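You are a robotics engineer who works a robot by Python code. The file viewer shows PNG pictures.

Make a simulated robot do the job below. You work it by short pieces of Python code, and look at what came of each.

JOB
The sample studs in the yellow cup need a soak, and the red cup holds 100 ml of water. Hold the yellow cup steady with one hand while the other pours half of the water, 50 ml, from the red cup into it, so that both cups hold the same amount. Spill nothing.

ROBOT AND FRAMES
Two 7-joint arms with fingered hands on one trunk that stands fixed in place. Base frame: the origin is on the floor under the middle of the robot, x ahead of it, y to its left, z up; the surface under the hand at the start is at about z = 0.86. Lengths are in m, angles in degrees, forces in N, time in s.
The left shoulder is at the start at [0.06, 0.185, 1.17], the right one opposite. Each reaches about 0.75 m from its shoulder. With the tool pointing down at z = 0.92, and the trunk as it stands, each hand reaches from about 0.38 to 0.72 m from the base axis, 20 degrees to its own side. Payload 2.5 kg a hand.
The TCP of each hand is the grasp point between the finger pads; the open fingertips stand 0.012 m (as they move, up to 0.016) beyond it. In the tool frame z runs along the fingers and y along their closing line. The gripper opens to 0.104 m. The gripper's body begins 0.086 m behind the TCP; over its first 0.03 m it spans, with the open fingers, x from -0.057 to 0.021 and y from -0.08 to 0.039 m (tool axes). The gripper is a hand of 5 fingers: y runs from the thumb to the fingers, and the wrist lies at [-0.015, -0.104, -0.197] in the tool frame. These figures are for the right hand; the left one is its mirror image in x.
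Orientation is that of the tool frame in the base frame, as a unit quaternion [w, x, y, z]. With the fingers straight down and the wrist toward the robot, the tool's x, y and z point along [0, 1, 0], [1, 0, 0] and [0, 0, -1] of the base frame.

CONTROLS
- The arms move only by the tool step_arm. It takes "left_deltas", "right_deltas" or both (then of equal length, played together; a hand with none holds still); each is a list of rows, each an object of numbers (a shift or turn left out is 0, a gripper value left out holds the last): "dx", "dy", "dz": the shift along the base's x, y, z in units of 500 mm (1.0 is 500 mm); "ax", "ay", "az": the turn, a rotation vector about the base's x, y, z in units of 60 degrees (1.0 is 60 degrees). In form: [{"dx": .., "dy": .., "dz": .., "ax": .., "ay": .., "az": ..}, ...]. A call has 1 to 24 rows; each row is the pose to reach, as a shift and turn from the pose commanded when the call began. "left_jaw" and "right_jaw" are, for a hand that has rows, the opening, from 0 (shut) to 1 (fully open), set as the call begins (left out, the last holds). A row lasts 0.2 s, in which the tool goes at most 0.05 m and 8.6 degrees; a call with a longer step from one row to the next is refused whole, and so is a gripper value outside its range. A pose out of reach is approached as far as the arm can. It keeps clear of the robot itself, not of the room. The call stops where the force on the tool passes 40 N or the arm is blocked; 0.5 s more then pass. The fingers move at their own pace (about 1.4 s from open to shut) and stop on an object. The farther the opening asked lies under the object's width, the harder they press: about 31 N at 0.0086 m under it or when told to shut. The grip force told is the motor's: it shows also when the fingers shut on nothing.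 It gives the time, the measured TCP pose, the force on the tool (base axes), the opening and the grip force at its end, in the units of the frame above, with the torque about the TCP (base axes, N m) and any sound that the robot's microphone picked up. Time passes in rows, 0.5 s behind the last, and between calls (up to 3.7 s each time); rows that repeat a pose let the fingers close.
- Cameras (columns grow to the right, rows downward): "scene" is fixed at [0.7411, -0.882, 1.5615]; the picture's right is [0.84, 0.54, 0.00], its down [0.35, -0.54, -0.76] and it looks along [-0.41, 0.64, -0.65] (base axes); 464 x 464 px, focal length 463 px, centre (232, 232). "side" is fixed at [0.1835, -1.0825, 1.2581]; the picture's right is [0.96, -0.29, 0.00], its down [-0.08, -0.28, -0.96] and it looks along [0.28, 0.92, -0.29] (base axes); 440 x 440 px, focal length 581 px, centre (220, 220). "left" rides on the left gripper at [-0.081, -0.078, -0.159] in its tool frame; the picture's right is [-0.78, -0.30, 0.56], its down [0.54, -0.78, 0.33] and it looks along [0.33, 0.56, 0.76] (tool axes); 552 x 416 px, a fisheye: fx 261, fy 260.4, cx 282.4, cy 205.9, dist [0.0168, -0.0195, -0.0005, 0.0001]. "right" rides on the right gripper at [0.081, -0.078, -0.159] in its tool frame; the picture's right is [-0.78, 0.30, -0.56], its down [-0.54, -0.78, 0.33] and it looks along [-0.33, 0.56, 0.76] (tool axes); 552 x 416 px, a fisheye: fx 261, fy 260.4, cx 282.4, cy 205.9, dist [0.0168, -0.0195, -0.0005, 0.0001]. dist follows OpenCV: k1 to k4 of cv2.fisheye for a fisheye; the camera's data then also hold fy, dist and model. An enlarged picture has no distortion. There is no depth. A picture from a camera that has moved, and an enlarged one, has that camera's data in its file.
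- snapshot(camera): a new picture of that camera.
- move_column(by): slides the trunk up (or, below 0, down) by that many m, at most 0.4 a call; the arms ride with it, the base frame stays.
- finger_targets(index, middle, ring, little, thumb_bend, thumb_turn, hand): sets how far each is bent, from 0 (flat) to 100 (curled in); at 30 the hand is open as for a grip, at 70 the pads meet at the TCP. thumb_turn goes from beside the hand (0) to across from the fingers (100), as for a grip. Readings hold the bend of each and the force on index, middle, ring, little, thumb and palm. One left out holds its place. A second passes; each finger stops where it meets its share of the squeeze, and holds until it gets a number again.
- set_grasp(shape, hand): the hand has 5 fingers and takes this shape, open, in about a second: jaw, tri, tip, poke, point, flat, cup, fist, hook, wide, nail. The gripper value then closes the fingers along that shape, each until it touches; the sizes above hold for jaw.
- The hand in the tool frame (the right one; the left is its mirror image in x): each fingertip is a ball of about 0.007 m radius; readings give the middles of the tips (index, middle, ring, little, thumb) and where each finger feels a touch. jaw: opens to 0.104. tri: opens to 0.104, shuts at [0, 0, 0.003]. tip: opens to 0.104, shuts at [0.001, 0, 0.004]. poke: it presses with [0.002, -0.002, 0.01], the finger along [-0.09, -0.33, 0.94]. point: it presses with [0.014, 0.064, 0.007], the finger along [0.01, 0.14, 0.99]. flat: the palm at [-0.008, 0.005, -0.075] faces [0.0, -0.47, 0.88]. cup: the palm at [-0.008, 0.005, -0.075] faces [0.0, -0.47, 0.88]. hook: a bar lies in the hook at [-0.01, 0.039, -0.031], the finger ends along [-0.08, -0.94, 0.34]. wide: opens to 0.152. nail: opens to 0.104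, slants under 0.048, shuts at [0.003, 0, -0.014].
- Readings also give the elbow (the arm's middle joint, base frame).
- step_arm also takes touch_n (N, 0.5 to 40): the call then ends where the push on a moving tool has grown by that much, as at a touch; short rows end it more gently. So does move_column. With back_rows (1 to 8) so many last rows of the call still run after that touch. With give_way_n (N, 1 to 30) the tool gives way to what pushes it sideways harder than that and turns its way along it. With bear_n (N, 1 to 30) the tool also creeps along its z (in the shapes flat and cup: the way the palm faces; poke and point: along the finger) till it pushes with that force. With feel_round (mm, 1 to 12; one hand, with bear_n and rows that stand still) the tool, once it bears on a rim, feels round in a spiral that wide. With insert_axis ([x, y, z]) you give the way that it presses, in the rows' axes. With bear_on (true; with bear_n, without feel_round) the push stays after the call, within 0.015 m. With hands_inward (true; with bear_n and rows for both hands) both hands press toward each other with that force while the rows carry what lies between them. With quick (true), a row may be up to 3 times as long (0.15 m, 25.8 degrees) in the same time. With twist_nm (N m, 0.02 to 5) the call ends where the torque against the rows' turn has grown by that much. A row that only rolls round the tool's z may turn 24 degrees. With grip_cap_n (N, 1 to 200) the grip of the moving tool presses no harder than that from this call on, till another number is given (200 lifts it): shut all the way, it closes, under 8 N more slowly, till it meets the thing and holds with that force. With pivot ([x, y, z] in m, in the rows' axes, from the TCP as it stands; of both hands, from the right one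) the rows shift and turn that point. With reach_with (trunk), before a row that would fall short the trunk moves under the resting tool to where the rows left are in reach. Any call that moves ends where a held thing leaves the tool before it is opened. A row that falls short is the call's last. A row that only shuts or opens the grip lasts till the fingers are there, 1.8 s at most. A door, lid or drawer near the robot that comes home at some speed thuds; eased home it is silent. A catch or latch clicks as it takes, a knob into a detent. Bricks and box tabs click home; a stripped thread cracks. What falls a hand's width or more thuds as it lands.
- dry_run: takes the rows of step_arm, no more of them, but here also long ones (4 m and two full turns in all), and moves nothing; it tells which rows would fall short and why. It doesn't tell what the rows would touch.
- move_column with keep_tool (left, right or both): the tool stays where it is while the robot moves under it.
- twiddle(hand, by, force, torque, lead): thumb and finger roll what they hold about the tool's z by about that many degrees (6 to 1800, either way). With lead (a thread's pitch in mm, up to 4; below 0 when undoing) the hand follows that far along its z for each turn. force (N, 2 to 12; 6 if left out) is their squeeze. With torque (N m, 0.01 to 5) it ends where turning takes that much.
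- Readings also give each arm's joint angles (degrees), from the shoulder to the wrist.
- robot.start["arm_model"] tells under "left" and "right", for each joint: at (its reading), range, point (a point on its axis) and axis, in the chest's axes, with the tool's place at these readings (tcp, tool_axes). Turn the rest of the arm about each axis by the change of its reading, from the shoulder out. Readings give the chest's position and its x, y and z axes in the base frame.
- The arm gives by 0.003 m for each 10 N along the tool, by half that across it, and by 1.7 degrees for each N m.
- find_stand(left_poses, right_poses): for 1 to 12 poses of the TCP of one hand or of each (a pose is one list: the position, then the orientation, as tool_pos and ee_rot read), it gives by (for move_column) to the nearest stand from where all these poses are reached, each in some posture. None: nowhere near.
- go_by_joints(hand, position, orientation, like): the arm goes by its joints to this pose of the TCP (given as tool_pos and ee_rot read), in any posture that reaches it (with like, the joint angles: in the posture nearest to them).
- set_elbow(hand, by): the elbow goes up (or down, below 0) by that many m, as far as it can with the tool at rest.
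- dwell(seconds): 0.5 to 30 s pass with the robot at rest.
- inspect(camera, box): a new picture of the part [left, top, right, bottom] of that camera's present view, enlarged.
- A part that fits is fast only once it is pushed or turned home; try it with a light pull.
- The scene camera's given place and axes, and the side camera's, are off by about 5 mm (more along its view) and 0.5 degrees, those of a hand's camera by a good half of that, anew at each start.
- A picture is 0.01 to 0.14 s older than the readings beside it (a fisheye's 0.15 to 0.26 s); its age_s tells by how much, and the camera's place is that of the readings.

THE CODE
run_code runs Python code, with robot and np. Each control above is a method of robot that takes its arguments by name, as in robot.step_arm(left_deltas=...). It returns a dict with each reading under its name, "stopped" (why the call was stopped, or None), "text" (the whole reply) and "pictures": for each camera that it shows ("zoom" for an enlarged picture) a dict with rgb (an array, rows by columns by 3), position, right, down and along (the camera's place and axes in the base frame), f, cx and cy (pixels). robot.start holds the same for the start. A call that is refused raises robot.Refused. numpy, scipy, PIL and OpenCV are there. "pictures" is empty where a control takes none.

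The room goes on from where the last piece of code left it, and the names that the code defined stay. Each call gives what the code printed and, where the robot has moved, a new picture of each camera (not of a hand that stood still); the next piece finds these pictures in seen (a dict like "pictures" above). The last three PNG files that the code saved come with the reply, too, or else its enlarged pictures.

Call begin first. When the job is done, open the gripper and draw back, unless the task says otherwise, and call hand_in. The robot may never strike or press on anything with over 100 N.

Request:
begin()

```text
The code runs in /workdir/runs/start0.
time: 0.0
left_tool_pos: [0.3776, -0.0584, 1.1985]
left_ee_rot: [-0.001, 0.707, 0.707, 0.0]
left_ft_force: [0.1, 0.7, 0.3]
left_ft_torque: [0.0, -0.04, 0.03]
left_grip_width: 0.1039
left_grip_force: 0.1
left_shape: jaw
left_bend: [30.0, 30.0, 30.0, 30.0, 30.0, 97.0]
left_finger forces: [0.0, 0.0, 0.0, 0.0, 0.0, 0.1]
left_fingertips: [[-0.0058, 0.0584, 0.0027], [0.0115, 0.0587, 0.0037], [0.0278, 0.0595, 0.0001], [0.0424, 0.0578, -0.0188], [-0.0005, -0.0589, 0.0018]]
left_joint angles: [136.3, 9.8, -89.2, 95.4, -80.6, 91.4, -94.2]
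left_elbow: [0.246, 0.2101, 1.368]
right_tool_pos: [0.3198, -0.4097, 1.1617]
right_ee_rot: [-0.002, 0.706, 0.708, -0.001]
right_ft_force: [-0.1, -0.1, -0.5]
right_ft_torque: [0.01, 0.02, -0.03]
right_grip_width: 0.1038
right_grip_force: 0.1
right_shape: jaw
right_bend: [30.0, 30.0, 30.0, 30.0, 30.0, 97.0]
right_finger forces: [0.0, 0.0, 0.0, 0.0, 0.0, 0.0]
right_fingertips: [[0.0061, 0.0582, 0.0036], [-0.0112, 0.0594, 0.0036], [-0.0271, 0.0586, -0.0003], [-0.0433, 0.0567, -0.0196], [0.0, -0.0589, 0.0017]]
right_joint angles: [53.2, 116.2, -24.6, 108.5, 112.3, -76.4, 6.5]
right_elbow: [-0.0198, -0.4291, 1.2511]
trunk travel left (down, up): [-0.725, 0.125]
chest position: [0.0026, -0.0036, 1.1697]
chest axes: [[1.0, 0.0, -0.0022], [0.0, 1.0, 0.0022], [0.0022, -0.0022, 1.0]]
at 0 s; pictures: scene, right, left, side
```

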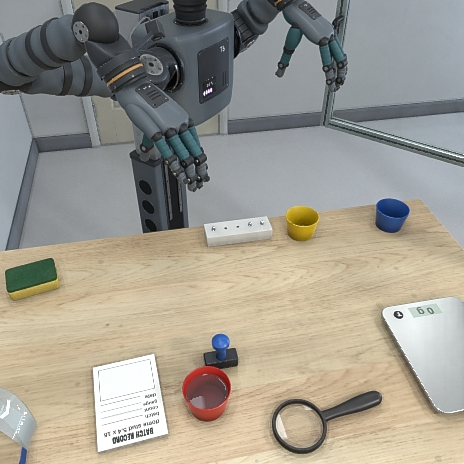

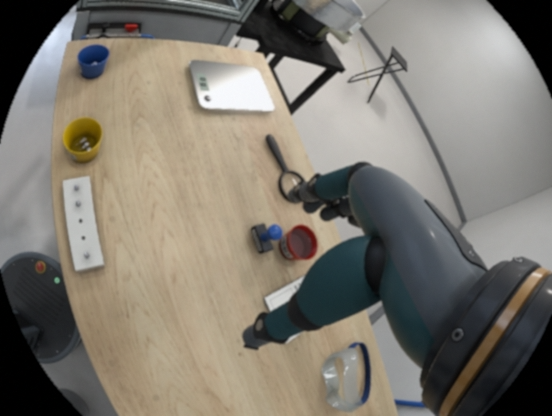

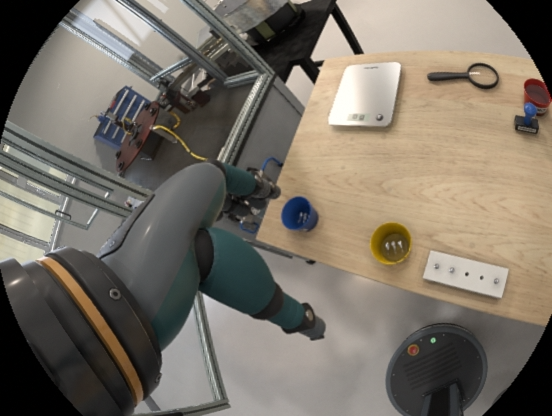

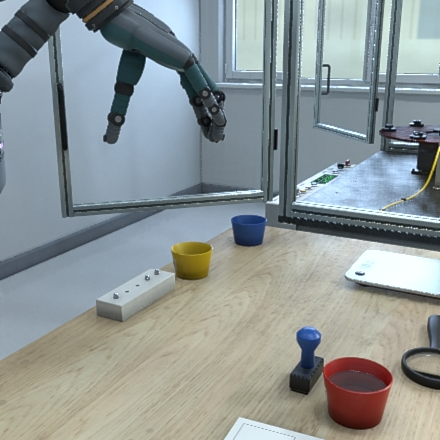

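```python
import json
print(robot.start.keys())
for k,v in robot.start['pictures'].items():
    print(k,{a:(b if a!='rgb' else b.shape) for a,b in v.items()})
print(robot.start['arm_model'])
from PIL import Image
def sv(p,name):
    Image.fromarray(np.asarray(p['rgb']).astype('uint8')).save(name)
Z={}
Z['sr']=robot.inspect(camera='scene',box=[165,325,255,425])['pictures']['zoom']
Z['sy']=robot.inspect(camera='scene',box=[262,185,342,265])['pictures']['zoom']
Z['dr']=robot.inspect(camera='side',box=[285,320,405,440])['pictures']['zoom']
for k in Z:
    print(k,{a:(b if a!='rgb' else b.shape) for a,b in Z[k].items()}); sv(Z[k],k+'.png')
```

```text
dict_keys(['stopped', 'text', 'time', 'left_tool_pos', 'left_ee_rot', 'left_ft_force', 'left_ft_torque', 'left_grip_width', 'left_grip_force', 'left_shape', 'left_bend', 'left_finger forces', 'left_fingertips', 'left_joint angles', 'left_elbow', 'right_tool_pos', 'right_ee_rot', 'right_ft_force', 'right_ft_torque', 'right_grip_width', 'right_grip_force', 'right_shape', 'right_bend', 'right_finger forces', 'right_fingertips', 'right_joint angles', 'right_elbow', 'trunk travel left (down, up)', 'chest position', 'chest axes', 'pictures', 'arm_model'])
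scene {'position': array([ 0.7411, -0.882 ,  1.5615]), 'right': array([0.8394, 0.5436, 0.    ]), 'down': array([ 0.3527, -0.5446, -0.761 ]), 'along': array([-0.4136,  0.6387, -0.6488]), 'f': 462.7, 'cx': 232.0, 'cy': 232.0, 'age_s': 0.046, 'rgb': (464, 464, 3)}
right {'position': array([ 0.241 , -0.3284,  1.3208]), 'right': array([ 0.2954, -0.777 ,  0.5559]), 'down': array([-0.7773, -0.5338, -0.333 ]), 'along': array([ 0.5554, -0.3338, -0.7617]), 'f': 261.0, 'cx': 282.4, 'cy': 205.9, 'fy': 260.4, 'dist': array([ 0.0168, -0.0195, -0.0005,  0.0001]), 'model': 'fisheye', 'age_s': 0.198, 'rgb': (416, 552, 3)}
left {'position': array([ 0.2997, -0.1407,  1.357 ]), 'right': array([-0.2965, -0.7769, -0.5554]), 'down': array([-0.7777,  0.534 , -0.3318]), 'along': array([ 0.5543,  0.3335, -0.7626]), 'f': 261.0, 'cx': 282.4, 'cy': 205.9, 'fy': 260.4, 'dist': array([ 0.0168, -0.0195, -0.0005,  0.0001]), 'model': 'fisheye', 'age_s': 0.226, 'rgb': (416, 552, 3)}
side {'position': array([ 0.1835, -1.0825,  1.2581]), 'right': array([ 0.956 , -0.2935,  0.    ]), 'down': array([-0.0845, -0.2754, -0.9576]), 'along': array([ 0.2811,  0.9154, -0.2881]), 'f': 581.1, 'cx': 220.0, 'cy': 220.0, 'age_s': 0.103, 'rgb': (440, 440, 3)}
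{'left': {'at': [136.32, 9.81, -89.23, 95.36, -80.63, 91.42, -94.16], 'range': [[-66.0, 170.0], [-23.0, 147.0], [-147.0, 147.0], [2.0, 144.0], [-164.0, 164.0], [-115.0, 115.0], [-172.0, 172.0]], 'point': [[0.0574, 0.1274, -0.0002], [0.0574, 0.1876, -0.0003], [0.1124, 0.2015, 0.0575], [0.2428, 0.2143, 0.1951], [0.2601, 0.1346, 0.2151], [0.2677, -0.0383, 0.2268], [0.3009, -0.0384, 0.183]], 'axis': [[0.0, -1.0, 0.0022], [-0.7248, 0.0015, 0.689], [-0.6789, -0.172, -0.7138], [0.7263, -0.0147, -0.6872], [-0.0438, 0.9967, -0.0677], [0.7951, 0.0758, 0.6017], [-0.6036, 0.0027, 0.7973]], 'slides': [False, False, False, False, False, False, False], 'tcp': [0.3726, -0.054, 0.0299], 'tool_axes': [[-0.0009, 1.0, -0.0041], [1.0, 0.0009, 0.0023], [0.0023, -0.0041, -1.0]]}, 'right': {'at': [53.16, 116.23, -24.59, 108.47, 112.26, -76.38, 6.46], 'range': [[-66.0, 170.0], [-23.0, 147.0], [-147.0, 147.0], [2.0, 144.0], [-164.0, 164.0], [-115.0, 115.0], [-172.0, 172.0]], 'point': [[0.0574, -0.1222, 0.0004], [0.0574, -0.1824, 0.0005], [0.0287, -0.255, 0.0221], [-0.0214, -0.4281, 0.0825], [0.0516, -0.4372, 0.123], [0.2097, -0.418, 0.1917], [0.2429, -0.4182, 0.1479]], 'axis': [[0.0, -1.0, 0.0022], [-0.5978, -0.0018, -0.8017], [-0.3543, -0.8964, 0.2662], [-0.4052, 0.4037, 0.8203], [0.9116, 0.1107, 0.3958], [0.0896, -0.9934, 0.0714], [0.6045, -0.0028, -0.7966]], 'slides': [False, False, False, False, False, False, False], 'tcp': [0.3148, -0.4037, -0.0053], 'tool_axes': [[0.0, 1.0, -0.0034], [1.0, 0.0, 0.0034], [0.0034, -0.0034, -1.0]]}}
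sr {'position': array([ 0.7411, -0.882 ,  1.5615]), 'right': array([0.8394, 0.5436, 0.    ]), 'down': array([ 0.3527, -0.5446, -0.761 ]), 'along': array([-0.4136,  0.6387, -0.6488]), 'f': 2147.0, 'cx': 334.1, 'cy': -431.5, 'age_s': 0.046, 'rgb': (464, 464, 3)}
sy {'position': array([ 0.7411, -0.882 ,  1.5615]), 'right': array([0.8394, 0.5436, 0.    ]), 'down': array([ 0.3527, -0.5446, -0.761 ]), 'along': array([-0.4136,  0.6387, -0.6488]), 'f': 2683.8, 'cx': -174.0, 'cy': 272.6, 'age_s': 0.046, 'rgb': (464, 464, 3)}
dr {'position': array([ 0.1835, -1.0825,  1.2581]), 'right': array([ 0.956 , -0.2935,  0.    ]), 'down': array([-0.0845, -0.2754, -0.9576]), 'along': array([ 0.2811,  0.9154, -0.2881]), 'f': 2130.8, 'cx': -238.3, 'cy': -366.7, 'age_s': 0.103, 'rgb': (440, 440, 3)}
at 0 s; pictures: sr.png, sy.png, dr.png
```

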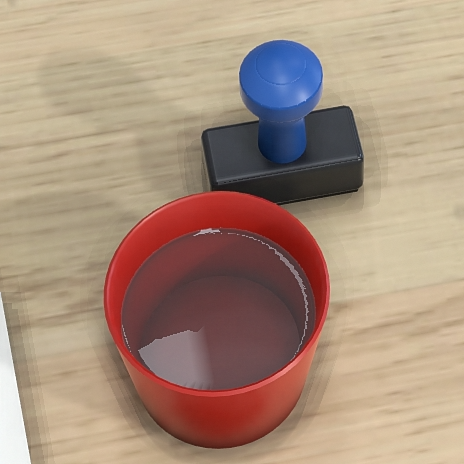

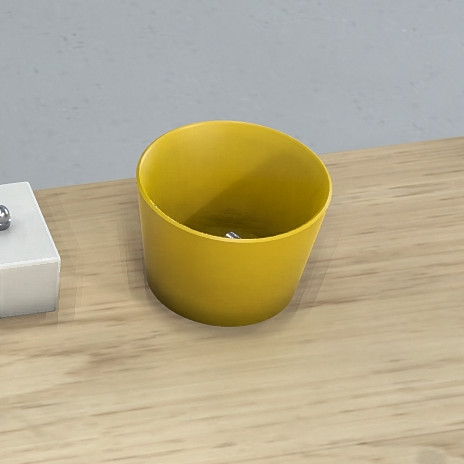

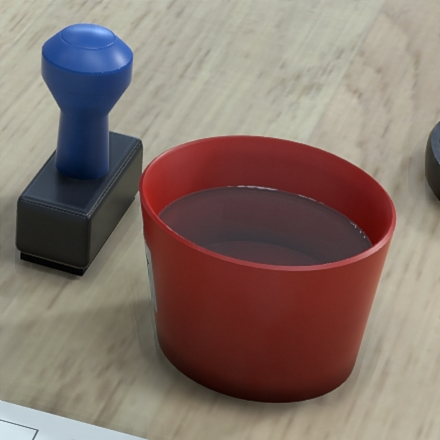

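```python
Z['dy']=robot.inspect(camera='side',box=[155,223,230,298])['pictures']['zoom']
Z['ly']=robot.inspect(camera='left',box=[350,203,430,283])['pictures']['zoom']
Z['rr']=robot.inspect(camera='right',box=[240,195,330,285])['pictures']['zoom']
for k in ['dy','ly','rr']:
    print(k,{a:(b if a!='rgb' else b.shape) for a,b in Z[k].items()}); sv(Z[k],k+'.png')
```

```text
dy {'position': array([ 0.1835, -1.0825,  1.2581]), 'right': array([ 0.956 , -0.2935,  0.    ]), 'down': array([-0.0845, -0.2754, -0.9576]), 'along': array([ 0.2811,  0.9154, -0.2881]), 'f': 3409.2, 'cx': 381.3, 'cy': -17.6, 'age_s': 0.103, 'rgb': (440, 440, 3)}
ly {'position': array([ 0.2997, -0.1407,  1.357 ]), 'right': array([-0.2965, -0.7769, -0.5554]), 'down': array([-0.7777,  0.534 , -0.3318]), 'along': array([ 0.5543,  0.3335, -0.7626]), 'f': 1416.0, 'cx': -374.8, 'cy': 42.1, 'age_s': 0.226, 'rgb': (552, 552, 3)}
rr {'position': array([ 0.241 , -0.3284,  1.3208]), 'right': array([ 0.2954, -0.777 ,  0.5559]), 'down': array([-0.7773, -0.5338, -0.333 ]), 'along': array([ 0.5554, -0.3338, -0.7617]), 'f': 1538.6, 'cx': 259.6, 'cy': 64.6, 'age_s': 0.198, 'rgb': (552, 552, 3)}
at 0 s; pictures: dy.png, ly.png, rr.png
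```

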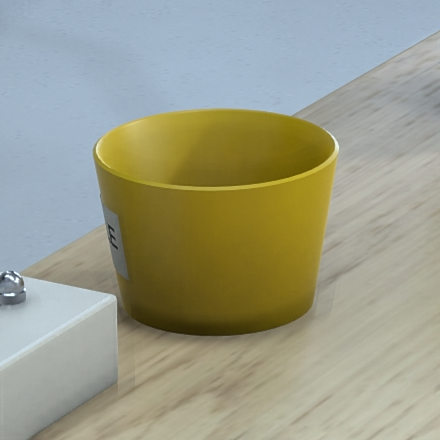

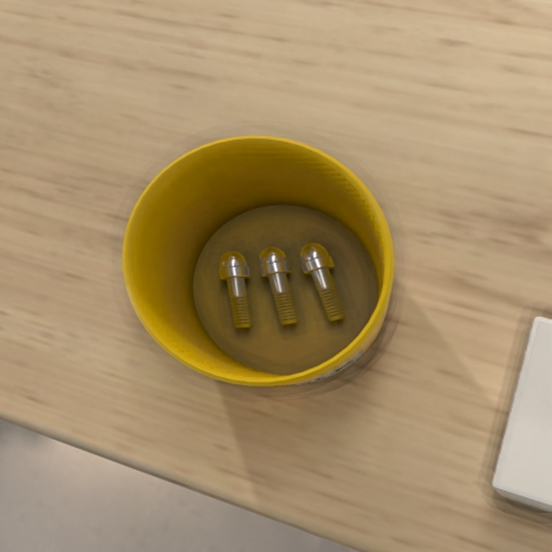

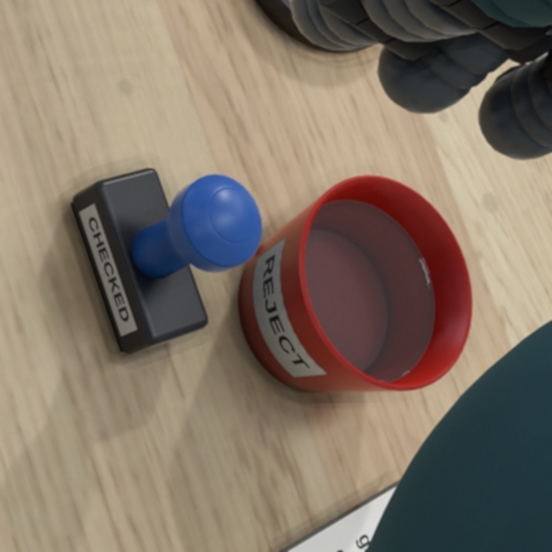

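```python
import cv2
from scipy.optimize import least_squares
from scipy.spatial.transform import Rotation as Rot
def proj(P,c):
    P=np.atleast_2d(P)-c['position']
    x=P@c['right'];y=P@c['down'];z=P@c['along']
    if c.get('model')=='fisheye':
        r=np.hypot(x,y);th=np.arctan2(r,z);k=c['dist']
        td=th*(1+k[0]*th**2+k[1]*th**4+k[2]*th**6+k[3]*th**8)
        return np.c_[c['cx']+c['f']*td*x/r,c['cy']+c['fy']*td*y/r]
    return np.c_[c['cx']+c['f']*x/z,c['cy']+c['f']*y/z]
def ray(u,v,c):
    if c.get('model')=='fisheye':
        a=(u-c['cx'])/c['f'];b=(v-c['cy'])/c['fy'];td=np.hypot(a,b);th=td;k=c['dist']
        for _ in range(20): th=td/(1+k[0]*th**2+k[1]*th**4+k[2]*th**6+k[3]*th**8)
        d=np.sin(th)*(a*c['right']+b*c['down'])/td+np.cos(th)*c['along']
    else:
        d=(u-c['cx'])/c['f']*c['right']+(v-c['cy'])/c['f']*c['down']+c['along']
    return d/np.linalg.norm(d)
def onz(u,v,c,z):
    d=ray(u,v,c);return c['position']+d*(z-c['position'][2])/d[2]
def tri(obs):
    A=np.zeros((3,3));b=np.zeros(3)
    for u,v,c in obs:
        d=ray(u,v,c);M=np.eye(3)-np.outer(d,d);A+=M;b+=M@c['position']
    p=np.linalg.solve(A,b)
    return p,[np.round(proj(p,c)[0]-[u,v],1) for u,v,c in obs]
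def mask(c,col):
    hsv=cv2.cvtColor(np.asarray(c['rgb']).astype('uint8'),cv2.COLOR_RGB2HSV).astype(int)
    h,s,v=hsv[...,0],hsv[...,1],hsv[...,2]
    if col=='r': m=((h<8)|(h>168))&(s>110)&(v>25)
    else: m=(h>17)&(h<35)&(s>165)&(v>25)
    m=cv2.morphologyEx(m.astype('uint8'),cv2.MORPH_OPEN,np.ones((3,3),'uint8'))
    n,l,st,_=cv2.connectedComponentsWithStats(m)
    i=1+np.argmax(st[1:,4]);return (l==i).astype('uint8')
angs=np.linspace(0,2*np.pi,72,endpoint=False);DIRS=np.c_[np.cos(angs),np.sin(angs)]
def support(pts): return (pts@DIRS.T).max(0)
def msup(m):
    ys,xs=np.nonzero(m);return support(np.c_[xs+.5,ys+.5])+0.4
tt=np.linspace(0,2*np.pi,180,endpoint=False)
def circ(x,y,z,r): return np.c_[x+r*np.cos(tt),y+r*np.sin(tt),np.full_like(tt,z)]
def cupsup(p,c):
    x,y,z0,h,rb,rt=p
    return support(proj(np.r_[circ(x,y,z0,rb),circ(x,y,z0+h,rt)],c))
for col,ks,p0 in [('r',['sr','dr','rr'],[.55,-.53,.86,.05,.028,.036]),('y',['sy','dy','ly'],[.39,-.16,.86,.05,.028,.036])]:
    S={k:msup(mask(Z[k],col)) for k in ks}
    def res(q):
        out=[]
        for i,k in enumerate(ks):
            off=q[6+2*i:8+2*i]
            out.append(cupsup(q[:6],Z[k])+DIRS@off-S[k])
            out.append(off/(Z[k]['f']*(0.012 if k[0] in 'sd' else 0.007))*3)
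        return np.concatenate(out)
    r=least_squares(res,p0+[0]*6,loss='soft_l1',x_scale=[.001]*6+[1]*6)
    print(col,np.round(r.x,4),np.std(r.fun))
    ims=[]
    for i,k in enumerate(ks):
        im=np.asarray(Z[k]['rgb']).astype('uint8').copy();x,y,z0,h,rb,rt=r.x[:6]
        for C in (circ(x,y,z0,rb),circ(x,y,z0+h,rt)):
            for u,v in (proj(C,Z[k])+r.x[6+2*i:8+2*i])[::3]: cv2.circle(im,(int(u),int(v)),1,(0,255,255),-1)
        ims.append(cv2.resize(im,(464,464)))
    Image.fromarray(np.hstack(ims)).save('fit_'+col+'.png')
```

```text
r [ 0.4919 -0.5797  0.8614  0.0507  0.0293  0.038  16.7512 -2.3917 19.3683
 16.7654  7.8284 -0.1044] 0.9246100158687187
y [ 4.25600e-01 -1.12000e-01  8.66200e-01  5.11000e-02  2.83000e-02
  3.69000e-02  1.14197e+01  1.16024e+01  8.32340e+00  4.18144e+01
 -4.09370e+00 -1.43060e+00] 1.6414092643325022
at 0 s; pictures: fit_r.png, fit_y.png
```

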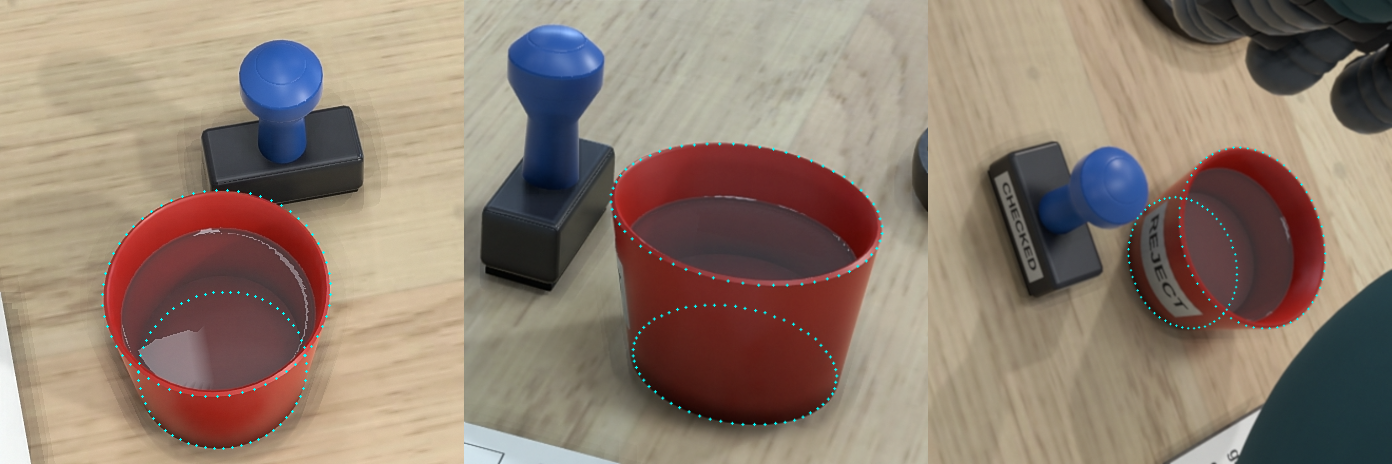

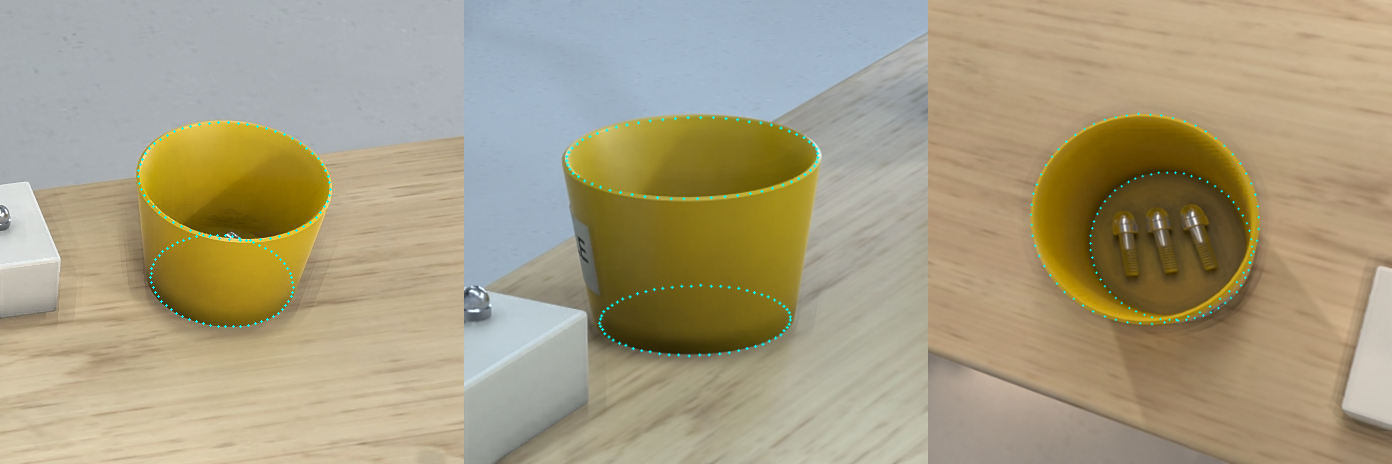

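```python
def topmap(c,z=0.862,x0=0.0,x1=0.95,y0=-0.9,y1=0.3,s=800):
    xs=np.arange(x1,x0,-1/s);ys=np.arange(y1,y0,-1/s)
    X,Y=np.meshgrid(xs,ys,indexing='ij')
    uv=proj(np.c_[X.ravel(),Y.ravel(),np.full(X.size,z)],c).reshape(X.shape+(2,)).astype('float32')-0.5
    im=cv2.remap(np.asarray(c['rgb']).astype('uint8'),uv[...,0],uv[...,1],cv2.INTER_CUBIC)
    for x in np.arange(np.ceil(x0*10)/10,x1,0.1):
        r=int((x1-x)*s);cv2.line(im,(0,r),(im.shape[1],r),(0,0,255),1);cv2.putText(im,'%.1f'%x,(2,r-2),0,.45,(255,0,0),1)
    for y in np.arange(np.ceil(y0*10)/10,y1,0.1):
        r=int((y1-y)*s);cv2.line(im,(r,0),(r,im.shape[0]),(0,0,255),1);cv2.putText(im,'%.1f'%y,(r+2,12),0,.45,(255,0,0),1)
    return im
S0=robot.start['pictures']
Image.fromarray(topmap(S0['scene'])).save('top.png')
Image.fromarray(topmap(S0['right'])).save('top2.png')
print('stamp top',tri([(281,62,Z['sr']),(87,35,Z['dr']),(222,220,Z['rr'])]))
z=robot.inspect(camera='scene',box=[374,285,464,375])['pictures']['zoom'];sv(z,'scale.png')
```

```text
stamp top (array([ 0.47072632, -0.50444999,  0.930208  ]), [array([-8. , 11.7]), array([-7.9, -6.8]), array([ -2.1, -10.8])])
at 0 s; pictures: top.png, top2.png, scale.png
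```

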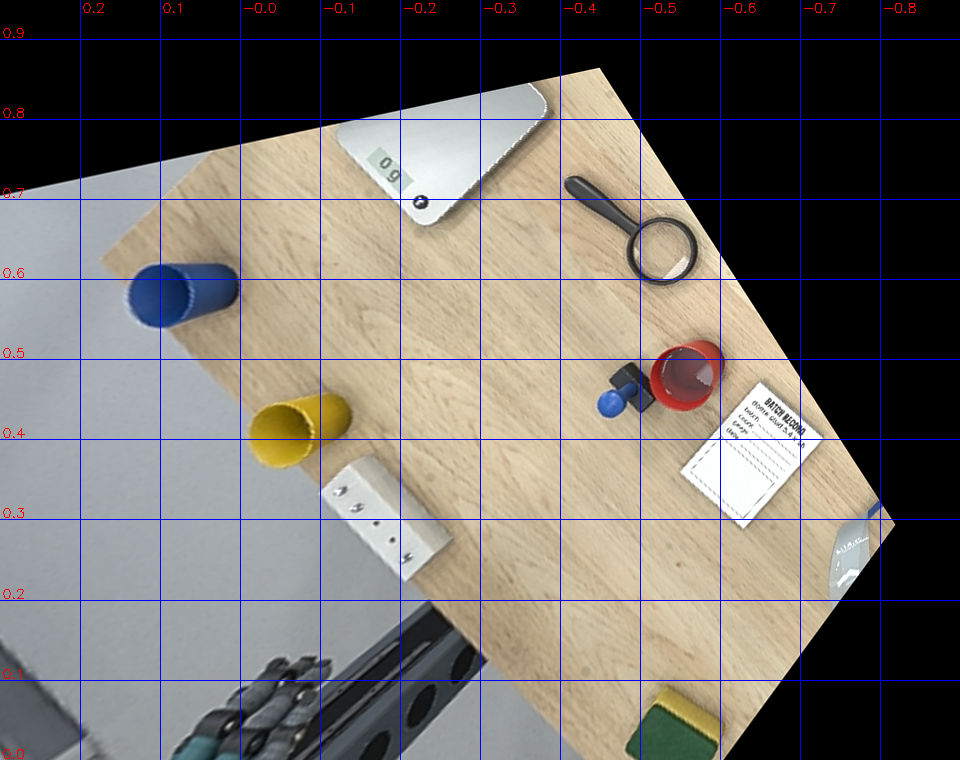

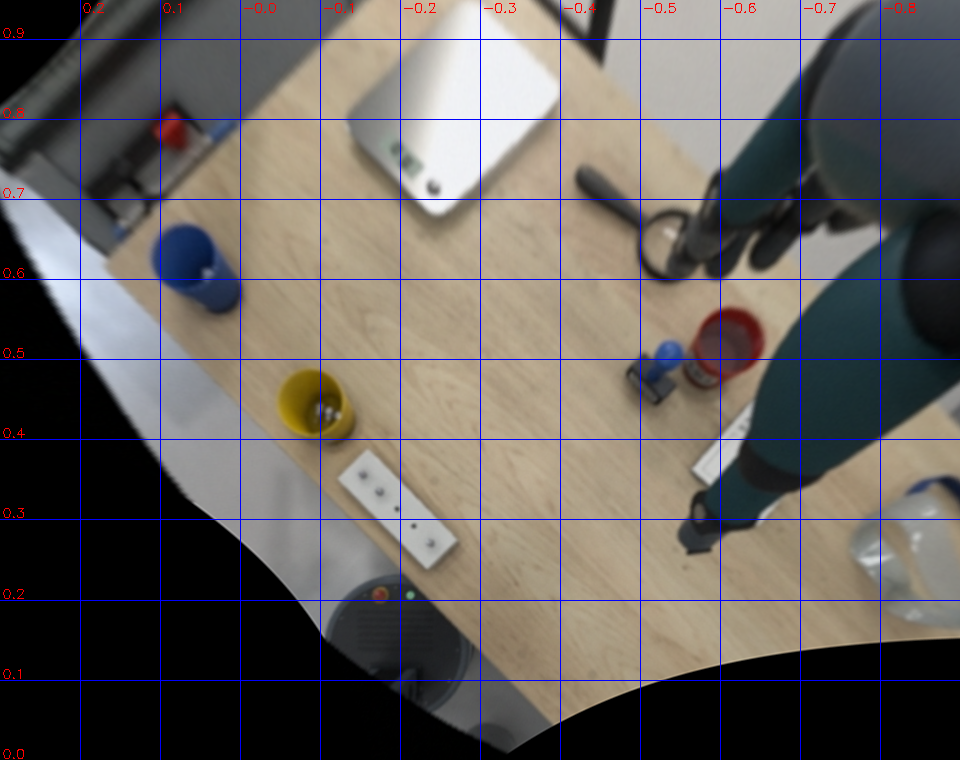

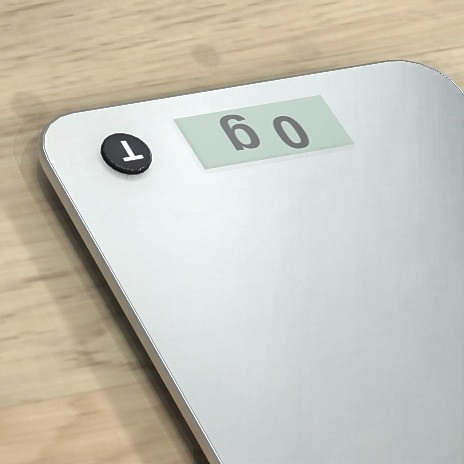

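```python
ZH=np.array([0,0,1.])
def q2R(q): return Rot.from_quat([q[1],q[2],q[3],q[0]]).as_matrix()
def R2q(R):
    q=Rot.from_matrix(R).as_quat();return [float(q[3]),float(q[0]),float(q[1]),float(q[2])]
def EP(yaw):
    a=np.radians(yaw);return np.array([np.cos(a),np.sin(a),0]),np.array([-np.sin(a),np.cos(a),0])
def ori(yaw,phi):
    e,p=EP(yaw);f=np.radians(phi)
    return np.c_[np.cos(f)*p+np.sin(f)*ZH,e,np.sin(f)*p-np.cos(f)*ZH]
last=dict(robot.start)
def meas(h): return np.array(last[h+'_tool_pos']),q2R(last[h+'_ee_rot'])
cmd={h:meas(h) for h in('left','right')}
def row(P0,R0,P,R):
    d=(np.array(P)-P0)/0.5;a=np.degrees(Rot.from_matrix(R@R0.T).as_rotvec())/60
    return dict(dx=float(d[0]),dy=float(d[1]),dz=float(d[2]),ax=float(a[0]),ay=float(a[1]),az=float(a[2]))
def dry(h,poses):
    r=robot.dry_run(**{h+'_deltas':[row(*cmd[h],P,R) for P,R in poses]});return r['text']
RC=np.array([0.492,-0.580,0.861]);YC=np.array([0.4256,-0.112,0.861])
for yaw,phi in [(-40,45),(-45,45),(-50,45),(-50,50),(-55,50)]:
    print('R',yaw,phi,dry('right',[(RC+[0,0,.15],ori(yaw,phi)),(RC+[0,0,.036],ori(yaw,phi))]))
for yaw,phi in [(-30,-55),(-45,-55),(-55,-55)]:
    print('L',yaw,phi,dry('left',[(YC+[0,0,.15],ori(yaw,phi)),(YC+[0,0,.038],ori(yaw,phi))]))
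for yaw in (-20,0,15):
    e,p=EP(yaw)
    print('P',yaw,dry('right',[(RC+[0,0,.15],ori(-50,50)),(YC-.07*p+[0,0,.1],ori(yaw,50)),(YC-.05*p+[0,0,.095],ori(yaw,25)),(YC-.05*p+[0,0,.095],ori(yaw,-3))]))
```

```text
R -40 45 every row is in reach
right fingertips at the last pose, as now bent (base frame): [[0.539, -0.611, 0.9], [0.533, -0.62, 0.887], [0.523, -0.631, 0.878], [0.506, -0.648, 0.881], [0.447, -0.539, 0.896]]
R -45 45 every row is in reach
right fingertips at the last pose, as now bent (base frame): [[0.536, -0.615, 0.9], [0.529, -0.623, 0.887], [0.518, -0.634, 0.878], [0.5, -0.649, 0.881], [0.45, -0.535, 0.896]]
R -50 45 every row is in reach
right fingertips at the last pose, as now bent (base frame): [[0.533, -0.618, 0.9], [0.525, -0.627, 0.887], [0.513, -0.636, 0.878], [0.494, -0.65, 0.881], [0.454, -0.532, 0.896]]
R -50 50 every row is in reach
right fingertips at the last pose, as now bent (base frame): [[0.533, -0.619, 0.9], [0.526, -0.626, 0.887], [0.515, -0.635, 0.876], [0.495, -0.649, 0.877], [0.454, -0.532, 0.896]]
R -55 50 every row is in reach
right fingertips at the last pose, as now bent (base frame): [[0.529, -0.622, 0.9], [0.521, -0.629, 0.887], [0.51, -0.637, 0.876], [0.489, -0.649, 0.877], [0.459, -0.529, 0.896]]
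L -30 -55 every row is in reach
left fingertips at the last pose, as now bent (base frame): [[0.472, -0.146, 0.902], [0.477, -0.138, 0.888], [0.485, -0.128, 0.876], [0.494, -0.105, 0.874], [0.373, -0.084, 0.898]]
L -45 -55 left hand would fall short: row 2 (row 2: joint 7 at its end (1 is at the shoulder); short by 0.042 m and 0.0 degrees; another posture of the arm reaches the last pose; with reach_with the robot looks for a place from which the rows are in reach)
left fingertips at the last pose, as now bent (base frame): [[0.462, -0.157, 0.902], [0.469, -0.151, 0.888], [0.478, -0.143, 0.876], [0.493, -0.123, 0.874], [0.382, -0.071, 0.898]]
L -55 -55 left hand would fall short: row 1, 2 (row 1: joint 7 at its end (1 is at the shoulder); short by 0.004 m and 1.0 degrees; another posture of the arm reaches the last pose; with reach_with the robot looks for a place from which the rows are in reach)
left fingertips at the last pose, as now bent (base frame): [[0.453, -0.162, 0.902], [0.461, -0.158, 0.888], [0.472, -0.151, 0.876], [0.49, -0.135, 0.874], [0.389, -0.064, 0.898]]
P -20 every row is in reach
right fingertips at the last pose, as now bent (base frame): [[0.464, -0.171, 0.953], [0.459, -0.188, 0.953], [0.453, -0.204, 0.958], [0.446, -0.216, 0.978], [0.352, -0.137, 0.954]]
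P 0 every row is in reach
right fingertips at the last pose, as now bent (base frame): [[0.483, -0.154, 0.953], [0.483, -0.171, 0.953], [0.483, -0.188, 0.958], [0.481, -0.202, 0.978], [0.366, -0.16, 0.954]]
P 15 every row is in reach
right fingertips at the last pose, as now bent (base frame): [[0.492, -0.138, 0.953], [0.497, -0.154, 0.953], [0.502, -0.17, 0.958], [0.503, -0.184, 0.978], [0.38, -0.173, 0.954]]
at 0 s; pictures: scene, side
```

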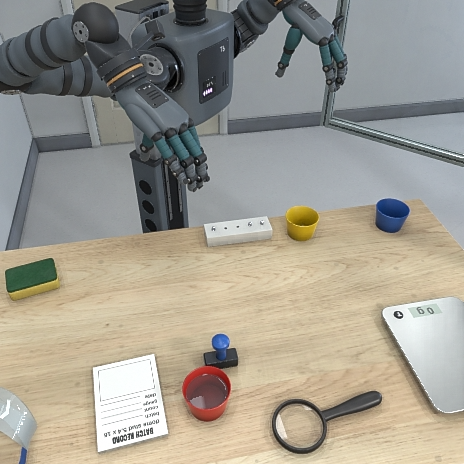

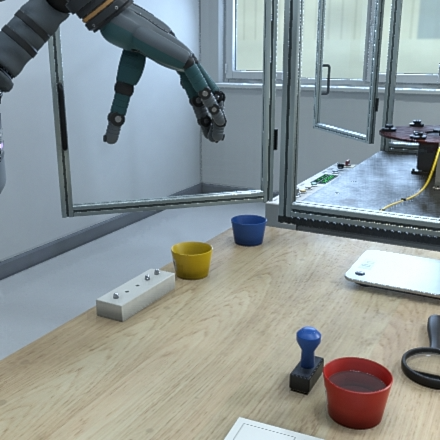

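```python
print('door corner',tri([(66,214,S0['side']),(326,124,S0['scene'])]))
print('door hinge?',onz(272,200,S0['side'],0.88), onz(463,160,S0['scene'],0.88))
AM=robot.start['arm_model']
def chest():
    return np.array(last['chest position']),np.array(last['chest axes']).T
def fk(h,q,ch=None):
    m=AM[h];R=np.eye(3);t=np.zeros(3);pts=[]
    for i in range(7):
        p=np.array(m['point'][i]);a=np.array(m['axis'][i]);a=a/np.linalg.norm(a)
        pts.append(R@p+t)
        Ri=Rot.from_rotvec(a*np.radians(q[i]-m['at'][i])).as_matrix()
        t=t+R@(p-Ri@p);R=R@Ri
    c,C=ch if ch is not None else chest()
    T=np.array(m['tool_axes']).T
    return c+C@(R@np.array(m['tcp'])+t),C@R@T,[c+C@p for p in pts]
print(fk('left',last['left_joint angles'])[:2])
def ik(h,P,R,q0,ch=None):
    rg=np.array(AM[h]['range'])
    def f(q):
        p,r,_=fk(h,q,ch);return np.r_[(p-P)*1000,np.degrees(Rot.from_matrix(r@R.T).as_rotvec())*3,(q-q0)*0.002]
    r=least_squares(f,np.clip(q0,rg[:,0]+2.1,rg[:,1]-2.1),bounds=(rg[:,0]+2,rg[:,1]-2),max_nfev=60)
    return r.x,np.linalg.norm(r.fun[:6])
rng=np.random.default_rng(0)
rg=np.array(AM['left']['range'])
for i in range(24):
    q0=rng.uniform(rg[:,0],rg[:,1]) if i else np.array(last['left_joint angles'])
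    q,e=ik('left',YC+[0,0,.038],ori(-40,-55),q0)
    if e<1: print(np.round(q),np.round(fk('left',q)[2][3],3))
```

```text
door corner (array([0.22832525, 0.5002764 , 0.81707408]), [array([-0.3, -0.3]), array([0.1, 0.3])])
door hinge? [0.73115333 0.24917578 0.88      ] [0.67760165 0.39628387 0.88      ]
(array([ 0.37491663, -0.05785289,  1.1984473 ]), array([[ 8.65596868e-04,  1.00000488e+00, -6.48756126e-04],
       [ 1.00000972e+00, -8.80830242e-04, -1.50463008e-03],
       [-1.50312482e-03, -6.43744980e-04, -1.00001455e+00]]))
[  97.    8. -145.   75.   52.   35.  111.] [0.329 0.21  1.184]
[  90.   15. -131.   75. -152.  -29.  -55.] [0.325 0.239 1.158]
[ 37.   8. -36.  75.  80. -66.   6.] [0.235 0.212 0.965]
[  83.   20. -117.   75.   -0.   27.  143.] [0.317 0.258 1.128]
[ 39.  11. -40.  75.  84. -63.   6.] [0.24  0.221 0.971]
[ 32.  -3. -18.  75.  65. -79.   1.] [0.217 0.165 0.95 ]
[  89.   16. -129.   75.   24.   29.  127.] [0.324 0.242 1.154]
[ 34.   4. -28.  75.  73. -72.   4.] [0.227 0.192 0.956]
at 0 s; pictures: none, as the robot has not moved
```

```python
from scipy.spatial.transform import Slerp
def upd(r):
    for k,v in r.items():
        if k not in('pictures',): last[k]=v
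    return r
def show(h):
    P,R=meas(h);Pc,Rc=cmd[h]
    print(h,'t',last['time'],'pos',P,'err mm',np.round((P-Pc)*1000,1),'deg',np.round(np.degrees(Rot.from_matrix(R@Rc.T).as_rotvec()),2),'F',last[h+'_ft_force'],'w',last[h+'_grip_width'],'gf',last[h+'_grip_force'],'ff',last[h+'_finger forces'],'q',last[h+'_joint angles'],'stopped',last['stopped'])
def play(h,poses,**kw):
    rows=[row(*cmd[h],P,R) for P,R in poses]
    r=upd(robot.step_arm(**{h+'_deltas':rows},**kw))
    if r['stopped']:
        print('STOP',r['stopped']);cmd[h]=meas(h)
    else: cmd[h]=(np.array(poses[-1][0],float),poses[-1][1])
    for l in r['text'].split('\n'):
        if any(w in l.lower() for w in('sound','heard','short','thud','click','slip','left the')): print('  !',l)
    return r
def ease(n):
    s=np.arange(1,n+1)/n;return 0.5-0.5*np.cos(np.pi*s)
def move(h,P,R=None,v=0.025,w=5.,**kw):
    P0,R0=cmd[h];P=np.array(P,float);R=R0 if R is None else R
    rv=Rot.from_matrix(R@R0.T).as_rotvec()
    n=int(np.ceil(1.57*max(np.linalg.norm(P-P0)/v,np.degrees(np.linalg.norm(rv))/w,1)))
    k=int(np.ceil(n/24));m=int(np.ceil(n/k))
    for j in range(k):
        ss=(j+ease(m))/k
        r=play(h,[(P0+s*(P-P0),Rot.from_rotvec(rv*s).as_matrix()@R0) for s in ss],**kw)
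        if r['stopped']: break
    return r
r=move('right',RC+[-0.01,0,0.16],ori(-48,48))
print(r['text']);show('right')
```

```text
time: 5.5
left_tool_pos: [0.3773, -0.0582, 1.1989]
left_ee_rot: [-0.003, 0.707, 0.707, 0.0]
left_ft_force: [0.0, -1.1, -0.5]
left_ft_torque: [-0.03, 0.02, -0.03]
left_grip_width: 0.1039
left_grip_force: 0.0
left_shape: jaw
left_bend: [30.0, 30.0, 30.0, 30.0, 30.0, 97.0]
left_finger forces: [0.1, 0.0, 0.0, 0.0, 0.0, 0.0]
left_fingertips: [[-0.0058, 0.0584, 0.0027], [0.0115, 0.0587, 0.0037], [0.0278, 0.0595, 0.0001], [0.0424, 0.0578, -0.0188], [-0.0005, -0.0589, 0.0018]]
left_joint angles: [136.4, 10.0, -89.1, 95.5, -80.5, 91.5, -94.2]
left_elbow: [0.246, 0.2126, 1.3668]
right_tool_pos: [0.4806, -0.5789, 1.0236]
right_ee_rot: [-0.145, 0.854, 0.324, 0.38]
right_ft_force: [0.5, -0.3, 0.5]
right_ft_torque: [0.03, 0.01, 0.01]
right_grip_width: 0.1037
right_grip_force: 0.0
right_shape: jaw
right_bend: [30.0, 30.0, 30.0, 30.0, 30.0, 97.0]
right_finger forces: [0.0, 0.1, 0.1, 0.1, 0.0, 0.0]
right_fingertips: [[0.0061, 0.0582, 0.0036], [-0.0112, 0.0594, 0.0036], [-0.0271, 0.0586, -0.0003], [-0.0433, 0.0567, -0.0196], [0.0, -0.0589, 0.0017]]
right_joint angles: [54.7, 89.3, -60.1, 59.1, 131.3, -37.0, 13.6]
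right_elbow: [0.0816, -0.4547, 1.1636]
right joints allow a turn about the tool's z of: [70.0, -30.0]
trunk travel left (down, up): [-0.725, 0.125]
chest position: [0.0041, -0.0038, 1.1702]
chest axes: [[1.0, 0.0, -0.0027], [0.0, 1.0, 0.0028], [0.0027, -0.0028, 1.0]]
right t 5.5 pos [ 0.4806 -0.5789  1.0236] err mm [-1.4  1.1  2.6] deg [ 0.06  0.05 -0.41] F [0.5, -0.3, 0.5] w 0.1037 gf 0.0 ff [0.0, 0.1, 0.1, 0.1, 0.0, 0.0] q [54.7, 89.3, -60.1, 59.1, 131.3, -37.0, 13.6] stopped None
at 5 s; pictures: scene, right, side
```

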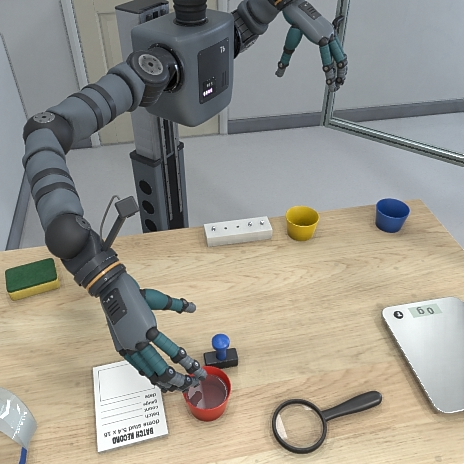

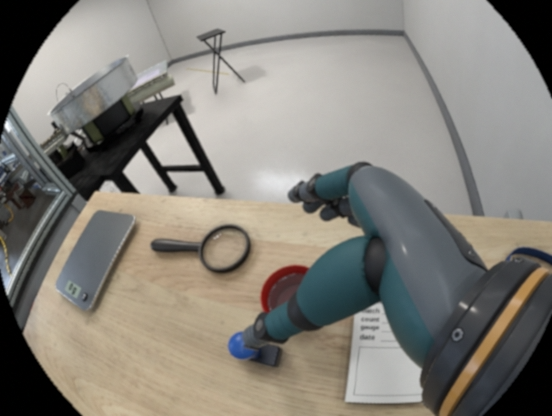

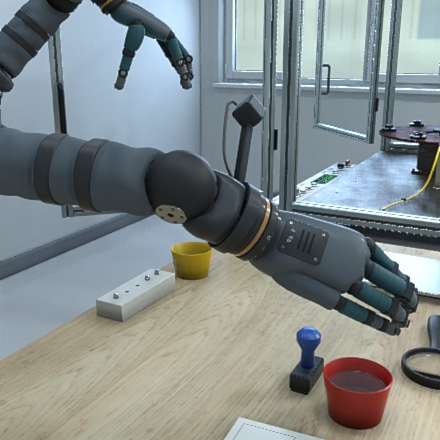

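```python
cmd['right']=meas('right')
def zoomat(cam,P,half,base=None):
    c=robot.snapshot(camera=cam)['pictures'][cam]
    u,v=proj(np.array(P,float),c)[0];H,W=np.asarray(c['rgb']).shape[:2]
    l=int(np.clip(u-half,0,W-2*half));t=int(np.clip(v-half,0,H-2*half))
    return robot.inspect(camera=cam,box=[l,t,l+2*half,t+2*half])['pictures']['zoom']
e,p=EP(-48)
move('right',RC-0.075*p-0.03*e+[0,0,0.12],ori(-48,48));show('right')
robot.dwell(seconds=0.6)
Z['r2']=zoomat('right',RC+[0,0.015,.03],75);sv(Z['r2'],'a.png')
move('right',RC-0.07*p-0.04*e+[0,0,0.075],ori(-55,48));show('right')
robot.dwell(seconds=0.6)
Z['r3']=zoomat('right',RC+[0,0.015,.03],85);sv(Z['r3'],'b.png')
```

```text
right t 7.0 pos [ 0.4155 -0.6067  0.9786] err mm [-0.7  1.2 -2.4] deg [0.03 0.21 0.14] F [0.6, -1.0, 0.0] w 0.1037 gf 0.0 ff [0.1, 0.0, 0.1, 0.0, 0.0, 0.0] q [59.5, 95.6, -83.0, 57.1, 165.2, -36.7, -14.6] stopped None
right t 9.3 pos [ 0.4148 -0.5954  0.9342] err mm [ 1.6  1.7 -1.8] deg [-0.04 -0.03  0.02] F [0.9, 0.7, -0.6] w 0.1037 gf 0.0 ff [0.0, 0.0, 0.0, 0.1, 0.0, 0.1] q [93.1, 98.5, -119.5, 67.9, 163.6, -21.0, -13.0] stopped None
at 11 s; pictures: scene, right, side, a.png, b.png
```

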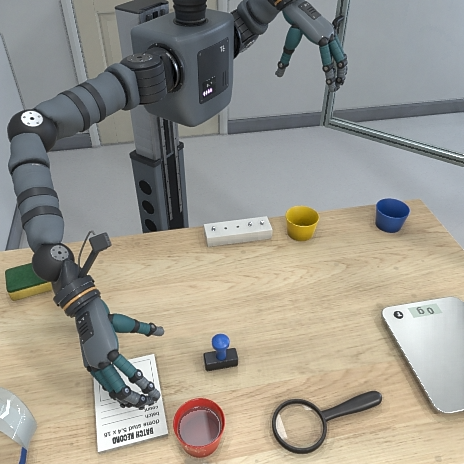

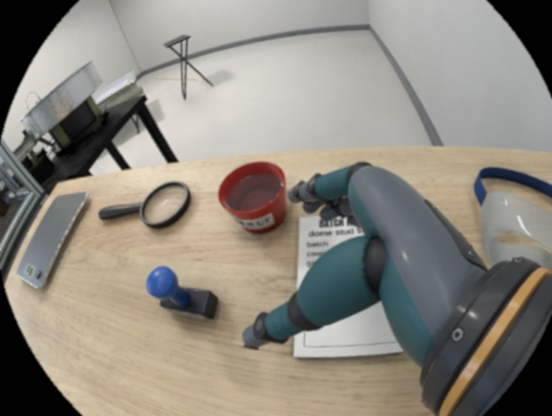

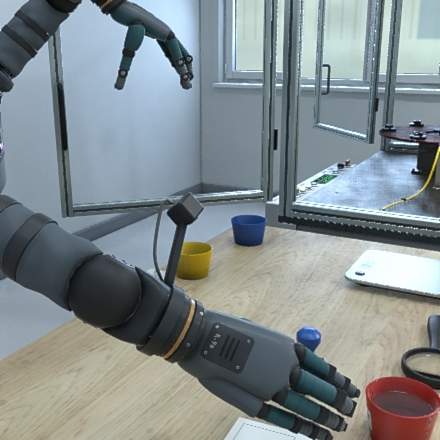

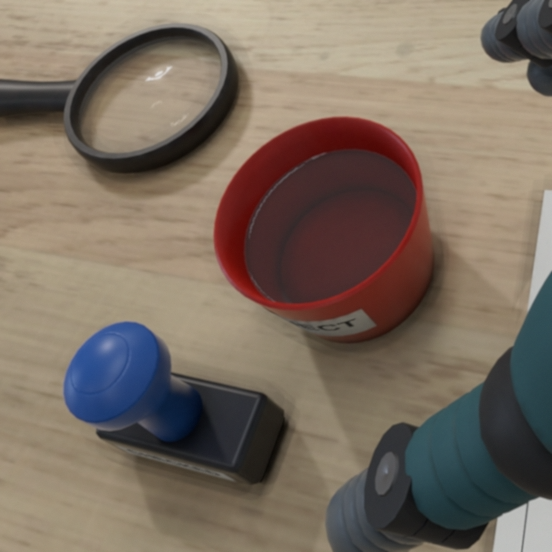

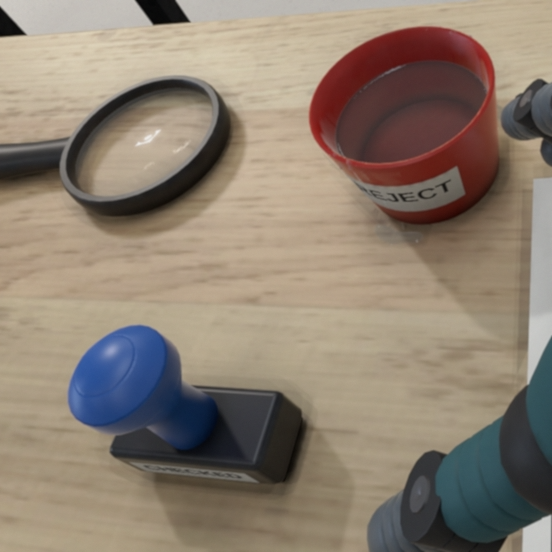

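```python
print(last['text'])
Z['s4']=robot.inspect(camera='scene',box=[155,365,245,455])['pictures']['zoom'];sv(Z['s4'],'a.png')
Z['r4']=robot.inspect(camera='right',box=[210,155,310,255])['pictures']['zoom'];sv(Z['r4'],'b.png')
Z['d4']=robot.inspect(camera='side',box=[340,340,440,440])['pictures']['zoom'];sv(Z['d4'],'c.png')
def fitcup(ks,col,p0,free=(0,1),sig=0.001):
    S={k:msup(mask(Z[k],col)) for k in ks};p0=np.array(p0,float)
    def res(q):
        pp=p0.copy();pp[list(free)]=q
        return np.concatenate([cupsup(pp,Z[k])-S[k] for k in ks])
    r=least_squares(res,p0[list(free)],loss='soft_l1',x_scale=0.001);pp=p0.copy();pp[list(free)]=r.x
    return np.round(pp,4),round(float(np.std(r.fun)),2)
p0=[.492,-.58,.861,.0507,.0293,.038]
for k in['rr','r2','r3','r4','sr','s4']: print(k,fitcup([k],'r',p0),fitcup([k],'r',p0,(0,1,2)))
```

```text
time: 9.3
left_tool_pos: [0.3774, -0.0583, 1.1988]
left_ee_rot: [-0.003, 0.707, 0.707, 0.0]
left_ft_force: [0.3, -0.9, -0.3]
left_ft_torque: [-0.02, -0.02, 0.02]
left_grip_width: 0.1039
left_grip_force: 0.1
left_shape: jaw
left_bend: [30.0, 30.0, 30.0, 30.0, 30.0, 97.0]
left_finger forces: [0.0, 0.0, 0.1, 0.0, 0.1, 0.0]
left_fingertips: [[-0.0058, 0.0584, 0.0027], [0.0115, 0.0587, 0.0037], [0.0278, 0.0595, 0.0001], [0.0424, 0.0578, -0.0188], [-0.0005, -0.0589, 0.0018]]
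left_joint angles: [136.4, 10.0, -89.2, 95.5, -80.5, 91.5, -94.2]
left_elbow: [0.245, 0.2106, 1.363]
right_tool_pos: [0.4148, -0.5954, 0.9342]
right_ee_rot: [-0.122, 0.871, 0.275, 0.388]
right_ft_force: [0.9, 0.7, -0.6]
right_ft_torque: [0.02, 0.0, -0.02]
right_grip_width: 0.1037
right_grip_force: 0.0
right_shape: jaw
right_bend: [30.0, 30.0, 30.0, 30.0, 30.0, 97.0]
right_finger forces: [0.0, 0.0, 0.0, 0.1, 0.0, 0.1]
right_fingertips: [[0.0061, 0.0582, 0.0036], [-0.0112, 0.0594, 0.0036], [-0.0271, 0.0586, -0.0003], [-0.0433, 0.0567, -0.0196], [0.0, -0.0589, 0.0017]]
right_joint angles: [93.1, 98.5, -119.5, 67.9, 163.6, -21.0, -13.0]
right_elbow: [0.0367, -0.4532, 1.1584]
right joints allow a turn about the tool's z of: [0.0, 0.0]
trunk travel left (down, up): [-0.725, 0.125]
chest position: [0.0038, -0.0039, 1.1702]
chest axes: [[1.0, 0.0, -0.0025], [0.0, 1.0, 0.0029], [0.0025, -0.0029, 1.0]]
rr (array([ 0.494 , -0.5831,  0.861 ,  0.0507,  0.0293,  0.038 ]), 1.31) (array([ 0.4927, -0.5817,  0.8632,  0.0507,  0.0293,  0.038 ]), 1.33)
r2 (array([ 0.4897, -0.5766,  0.861 ,  0.0507,  0.0293,  0.038 ]), 1.21) (array([ 0.4915, -0.5763,  0.8583,  0.0507,  0.0293,  0.038 ]), 1.27)
r3 (array([ 0.5149, -0.6269,  0.861 ,  0.0507,  0.0293,  0.038 ]), 0.41) (array([ 0.5169, -0.6274,  0.8586,  0.0507,  0.0293,  0.038 ]), 0.27)
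r4 (array([ 0.5148, -0.6268,  0.861 ,  0.0507,  0.0293,  0.038 ]), 0.71) (array([ 0.5162, -0.6272,  0.8593,  0.0507,  0.0293,  0.038 ]), 0.46)
sr (array([ 0.496 , -0.5757,  0.861 ,  0.0507,  0.0293,  0.038 ]), 0.52) (array([ 0.4961, -0.5758,  0.8612,  0.0507,  0.0293,  0.038 ]), 0.52)
s4 (array([ 0.519 , -0.6271,  0.861 ,  0.0507,  0.0293,  0.038 ]), 3.5) (array([ 0.5168, -0.6245,  0.8549,  0.0507,  0.0293,  0.038 ]), 3.12)
at 11 s; pictures: a.png, b.png, c.png
```

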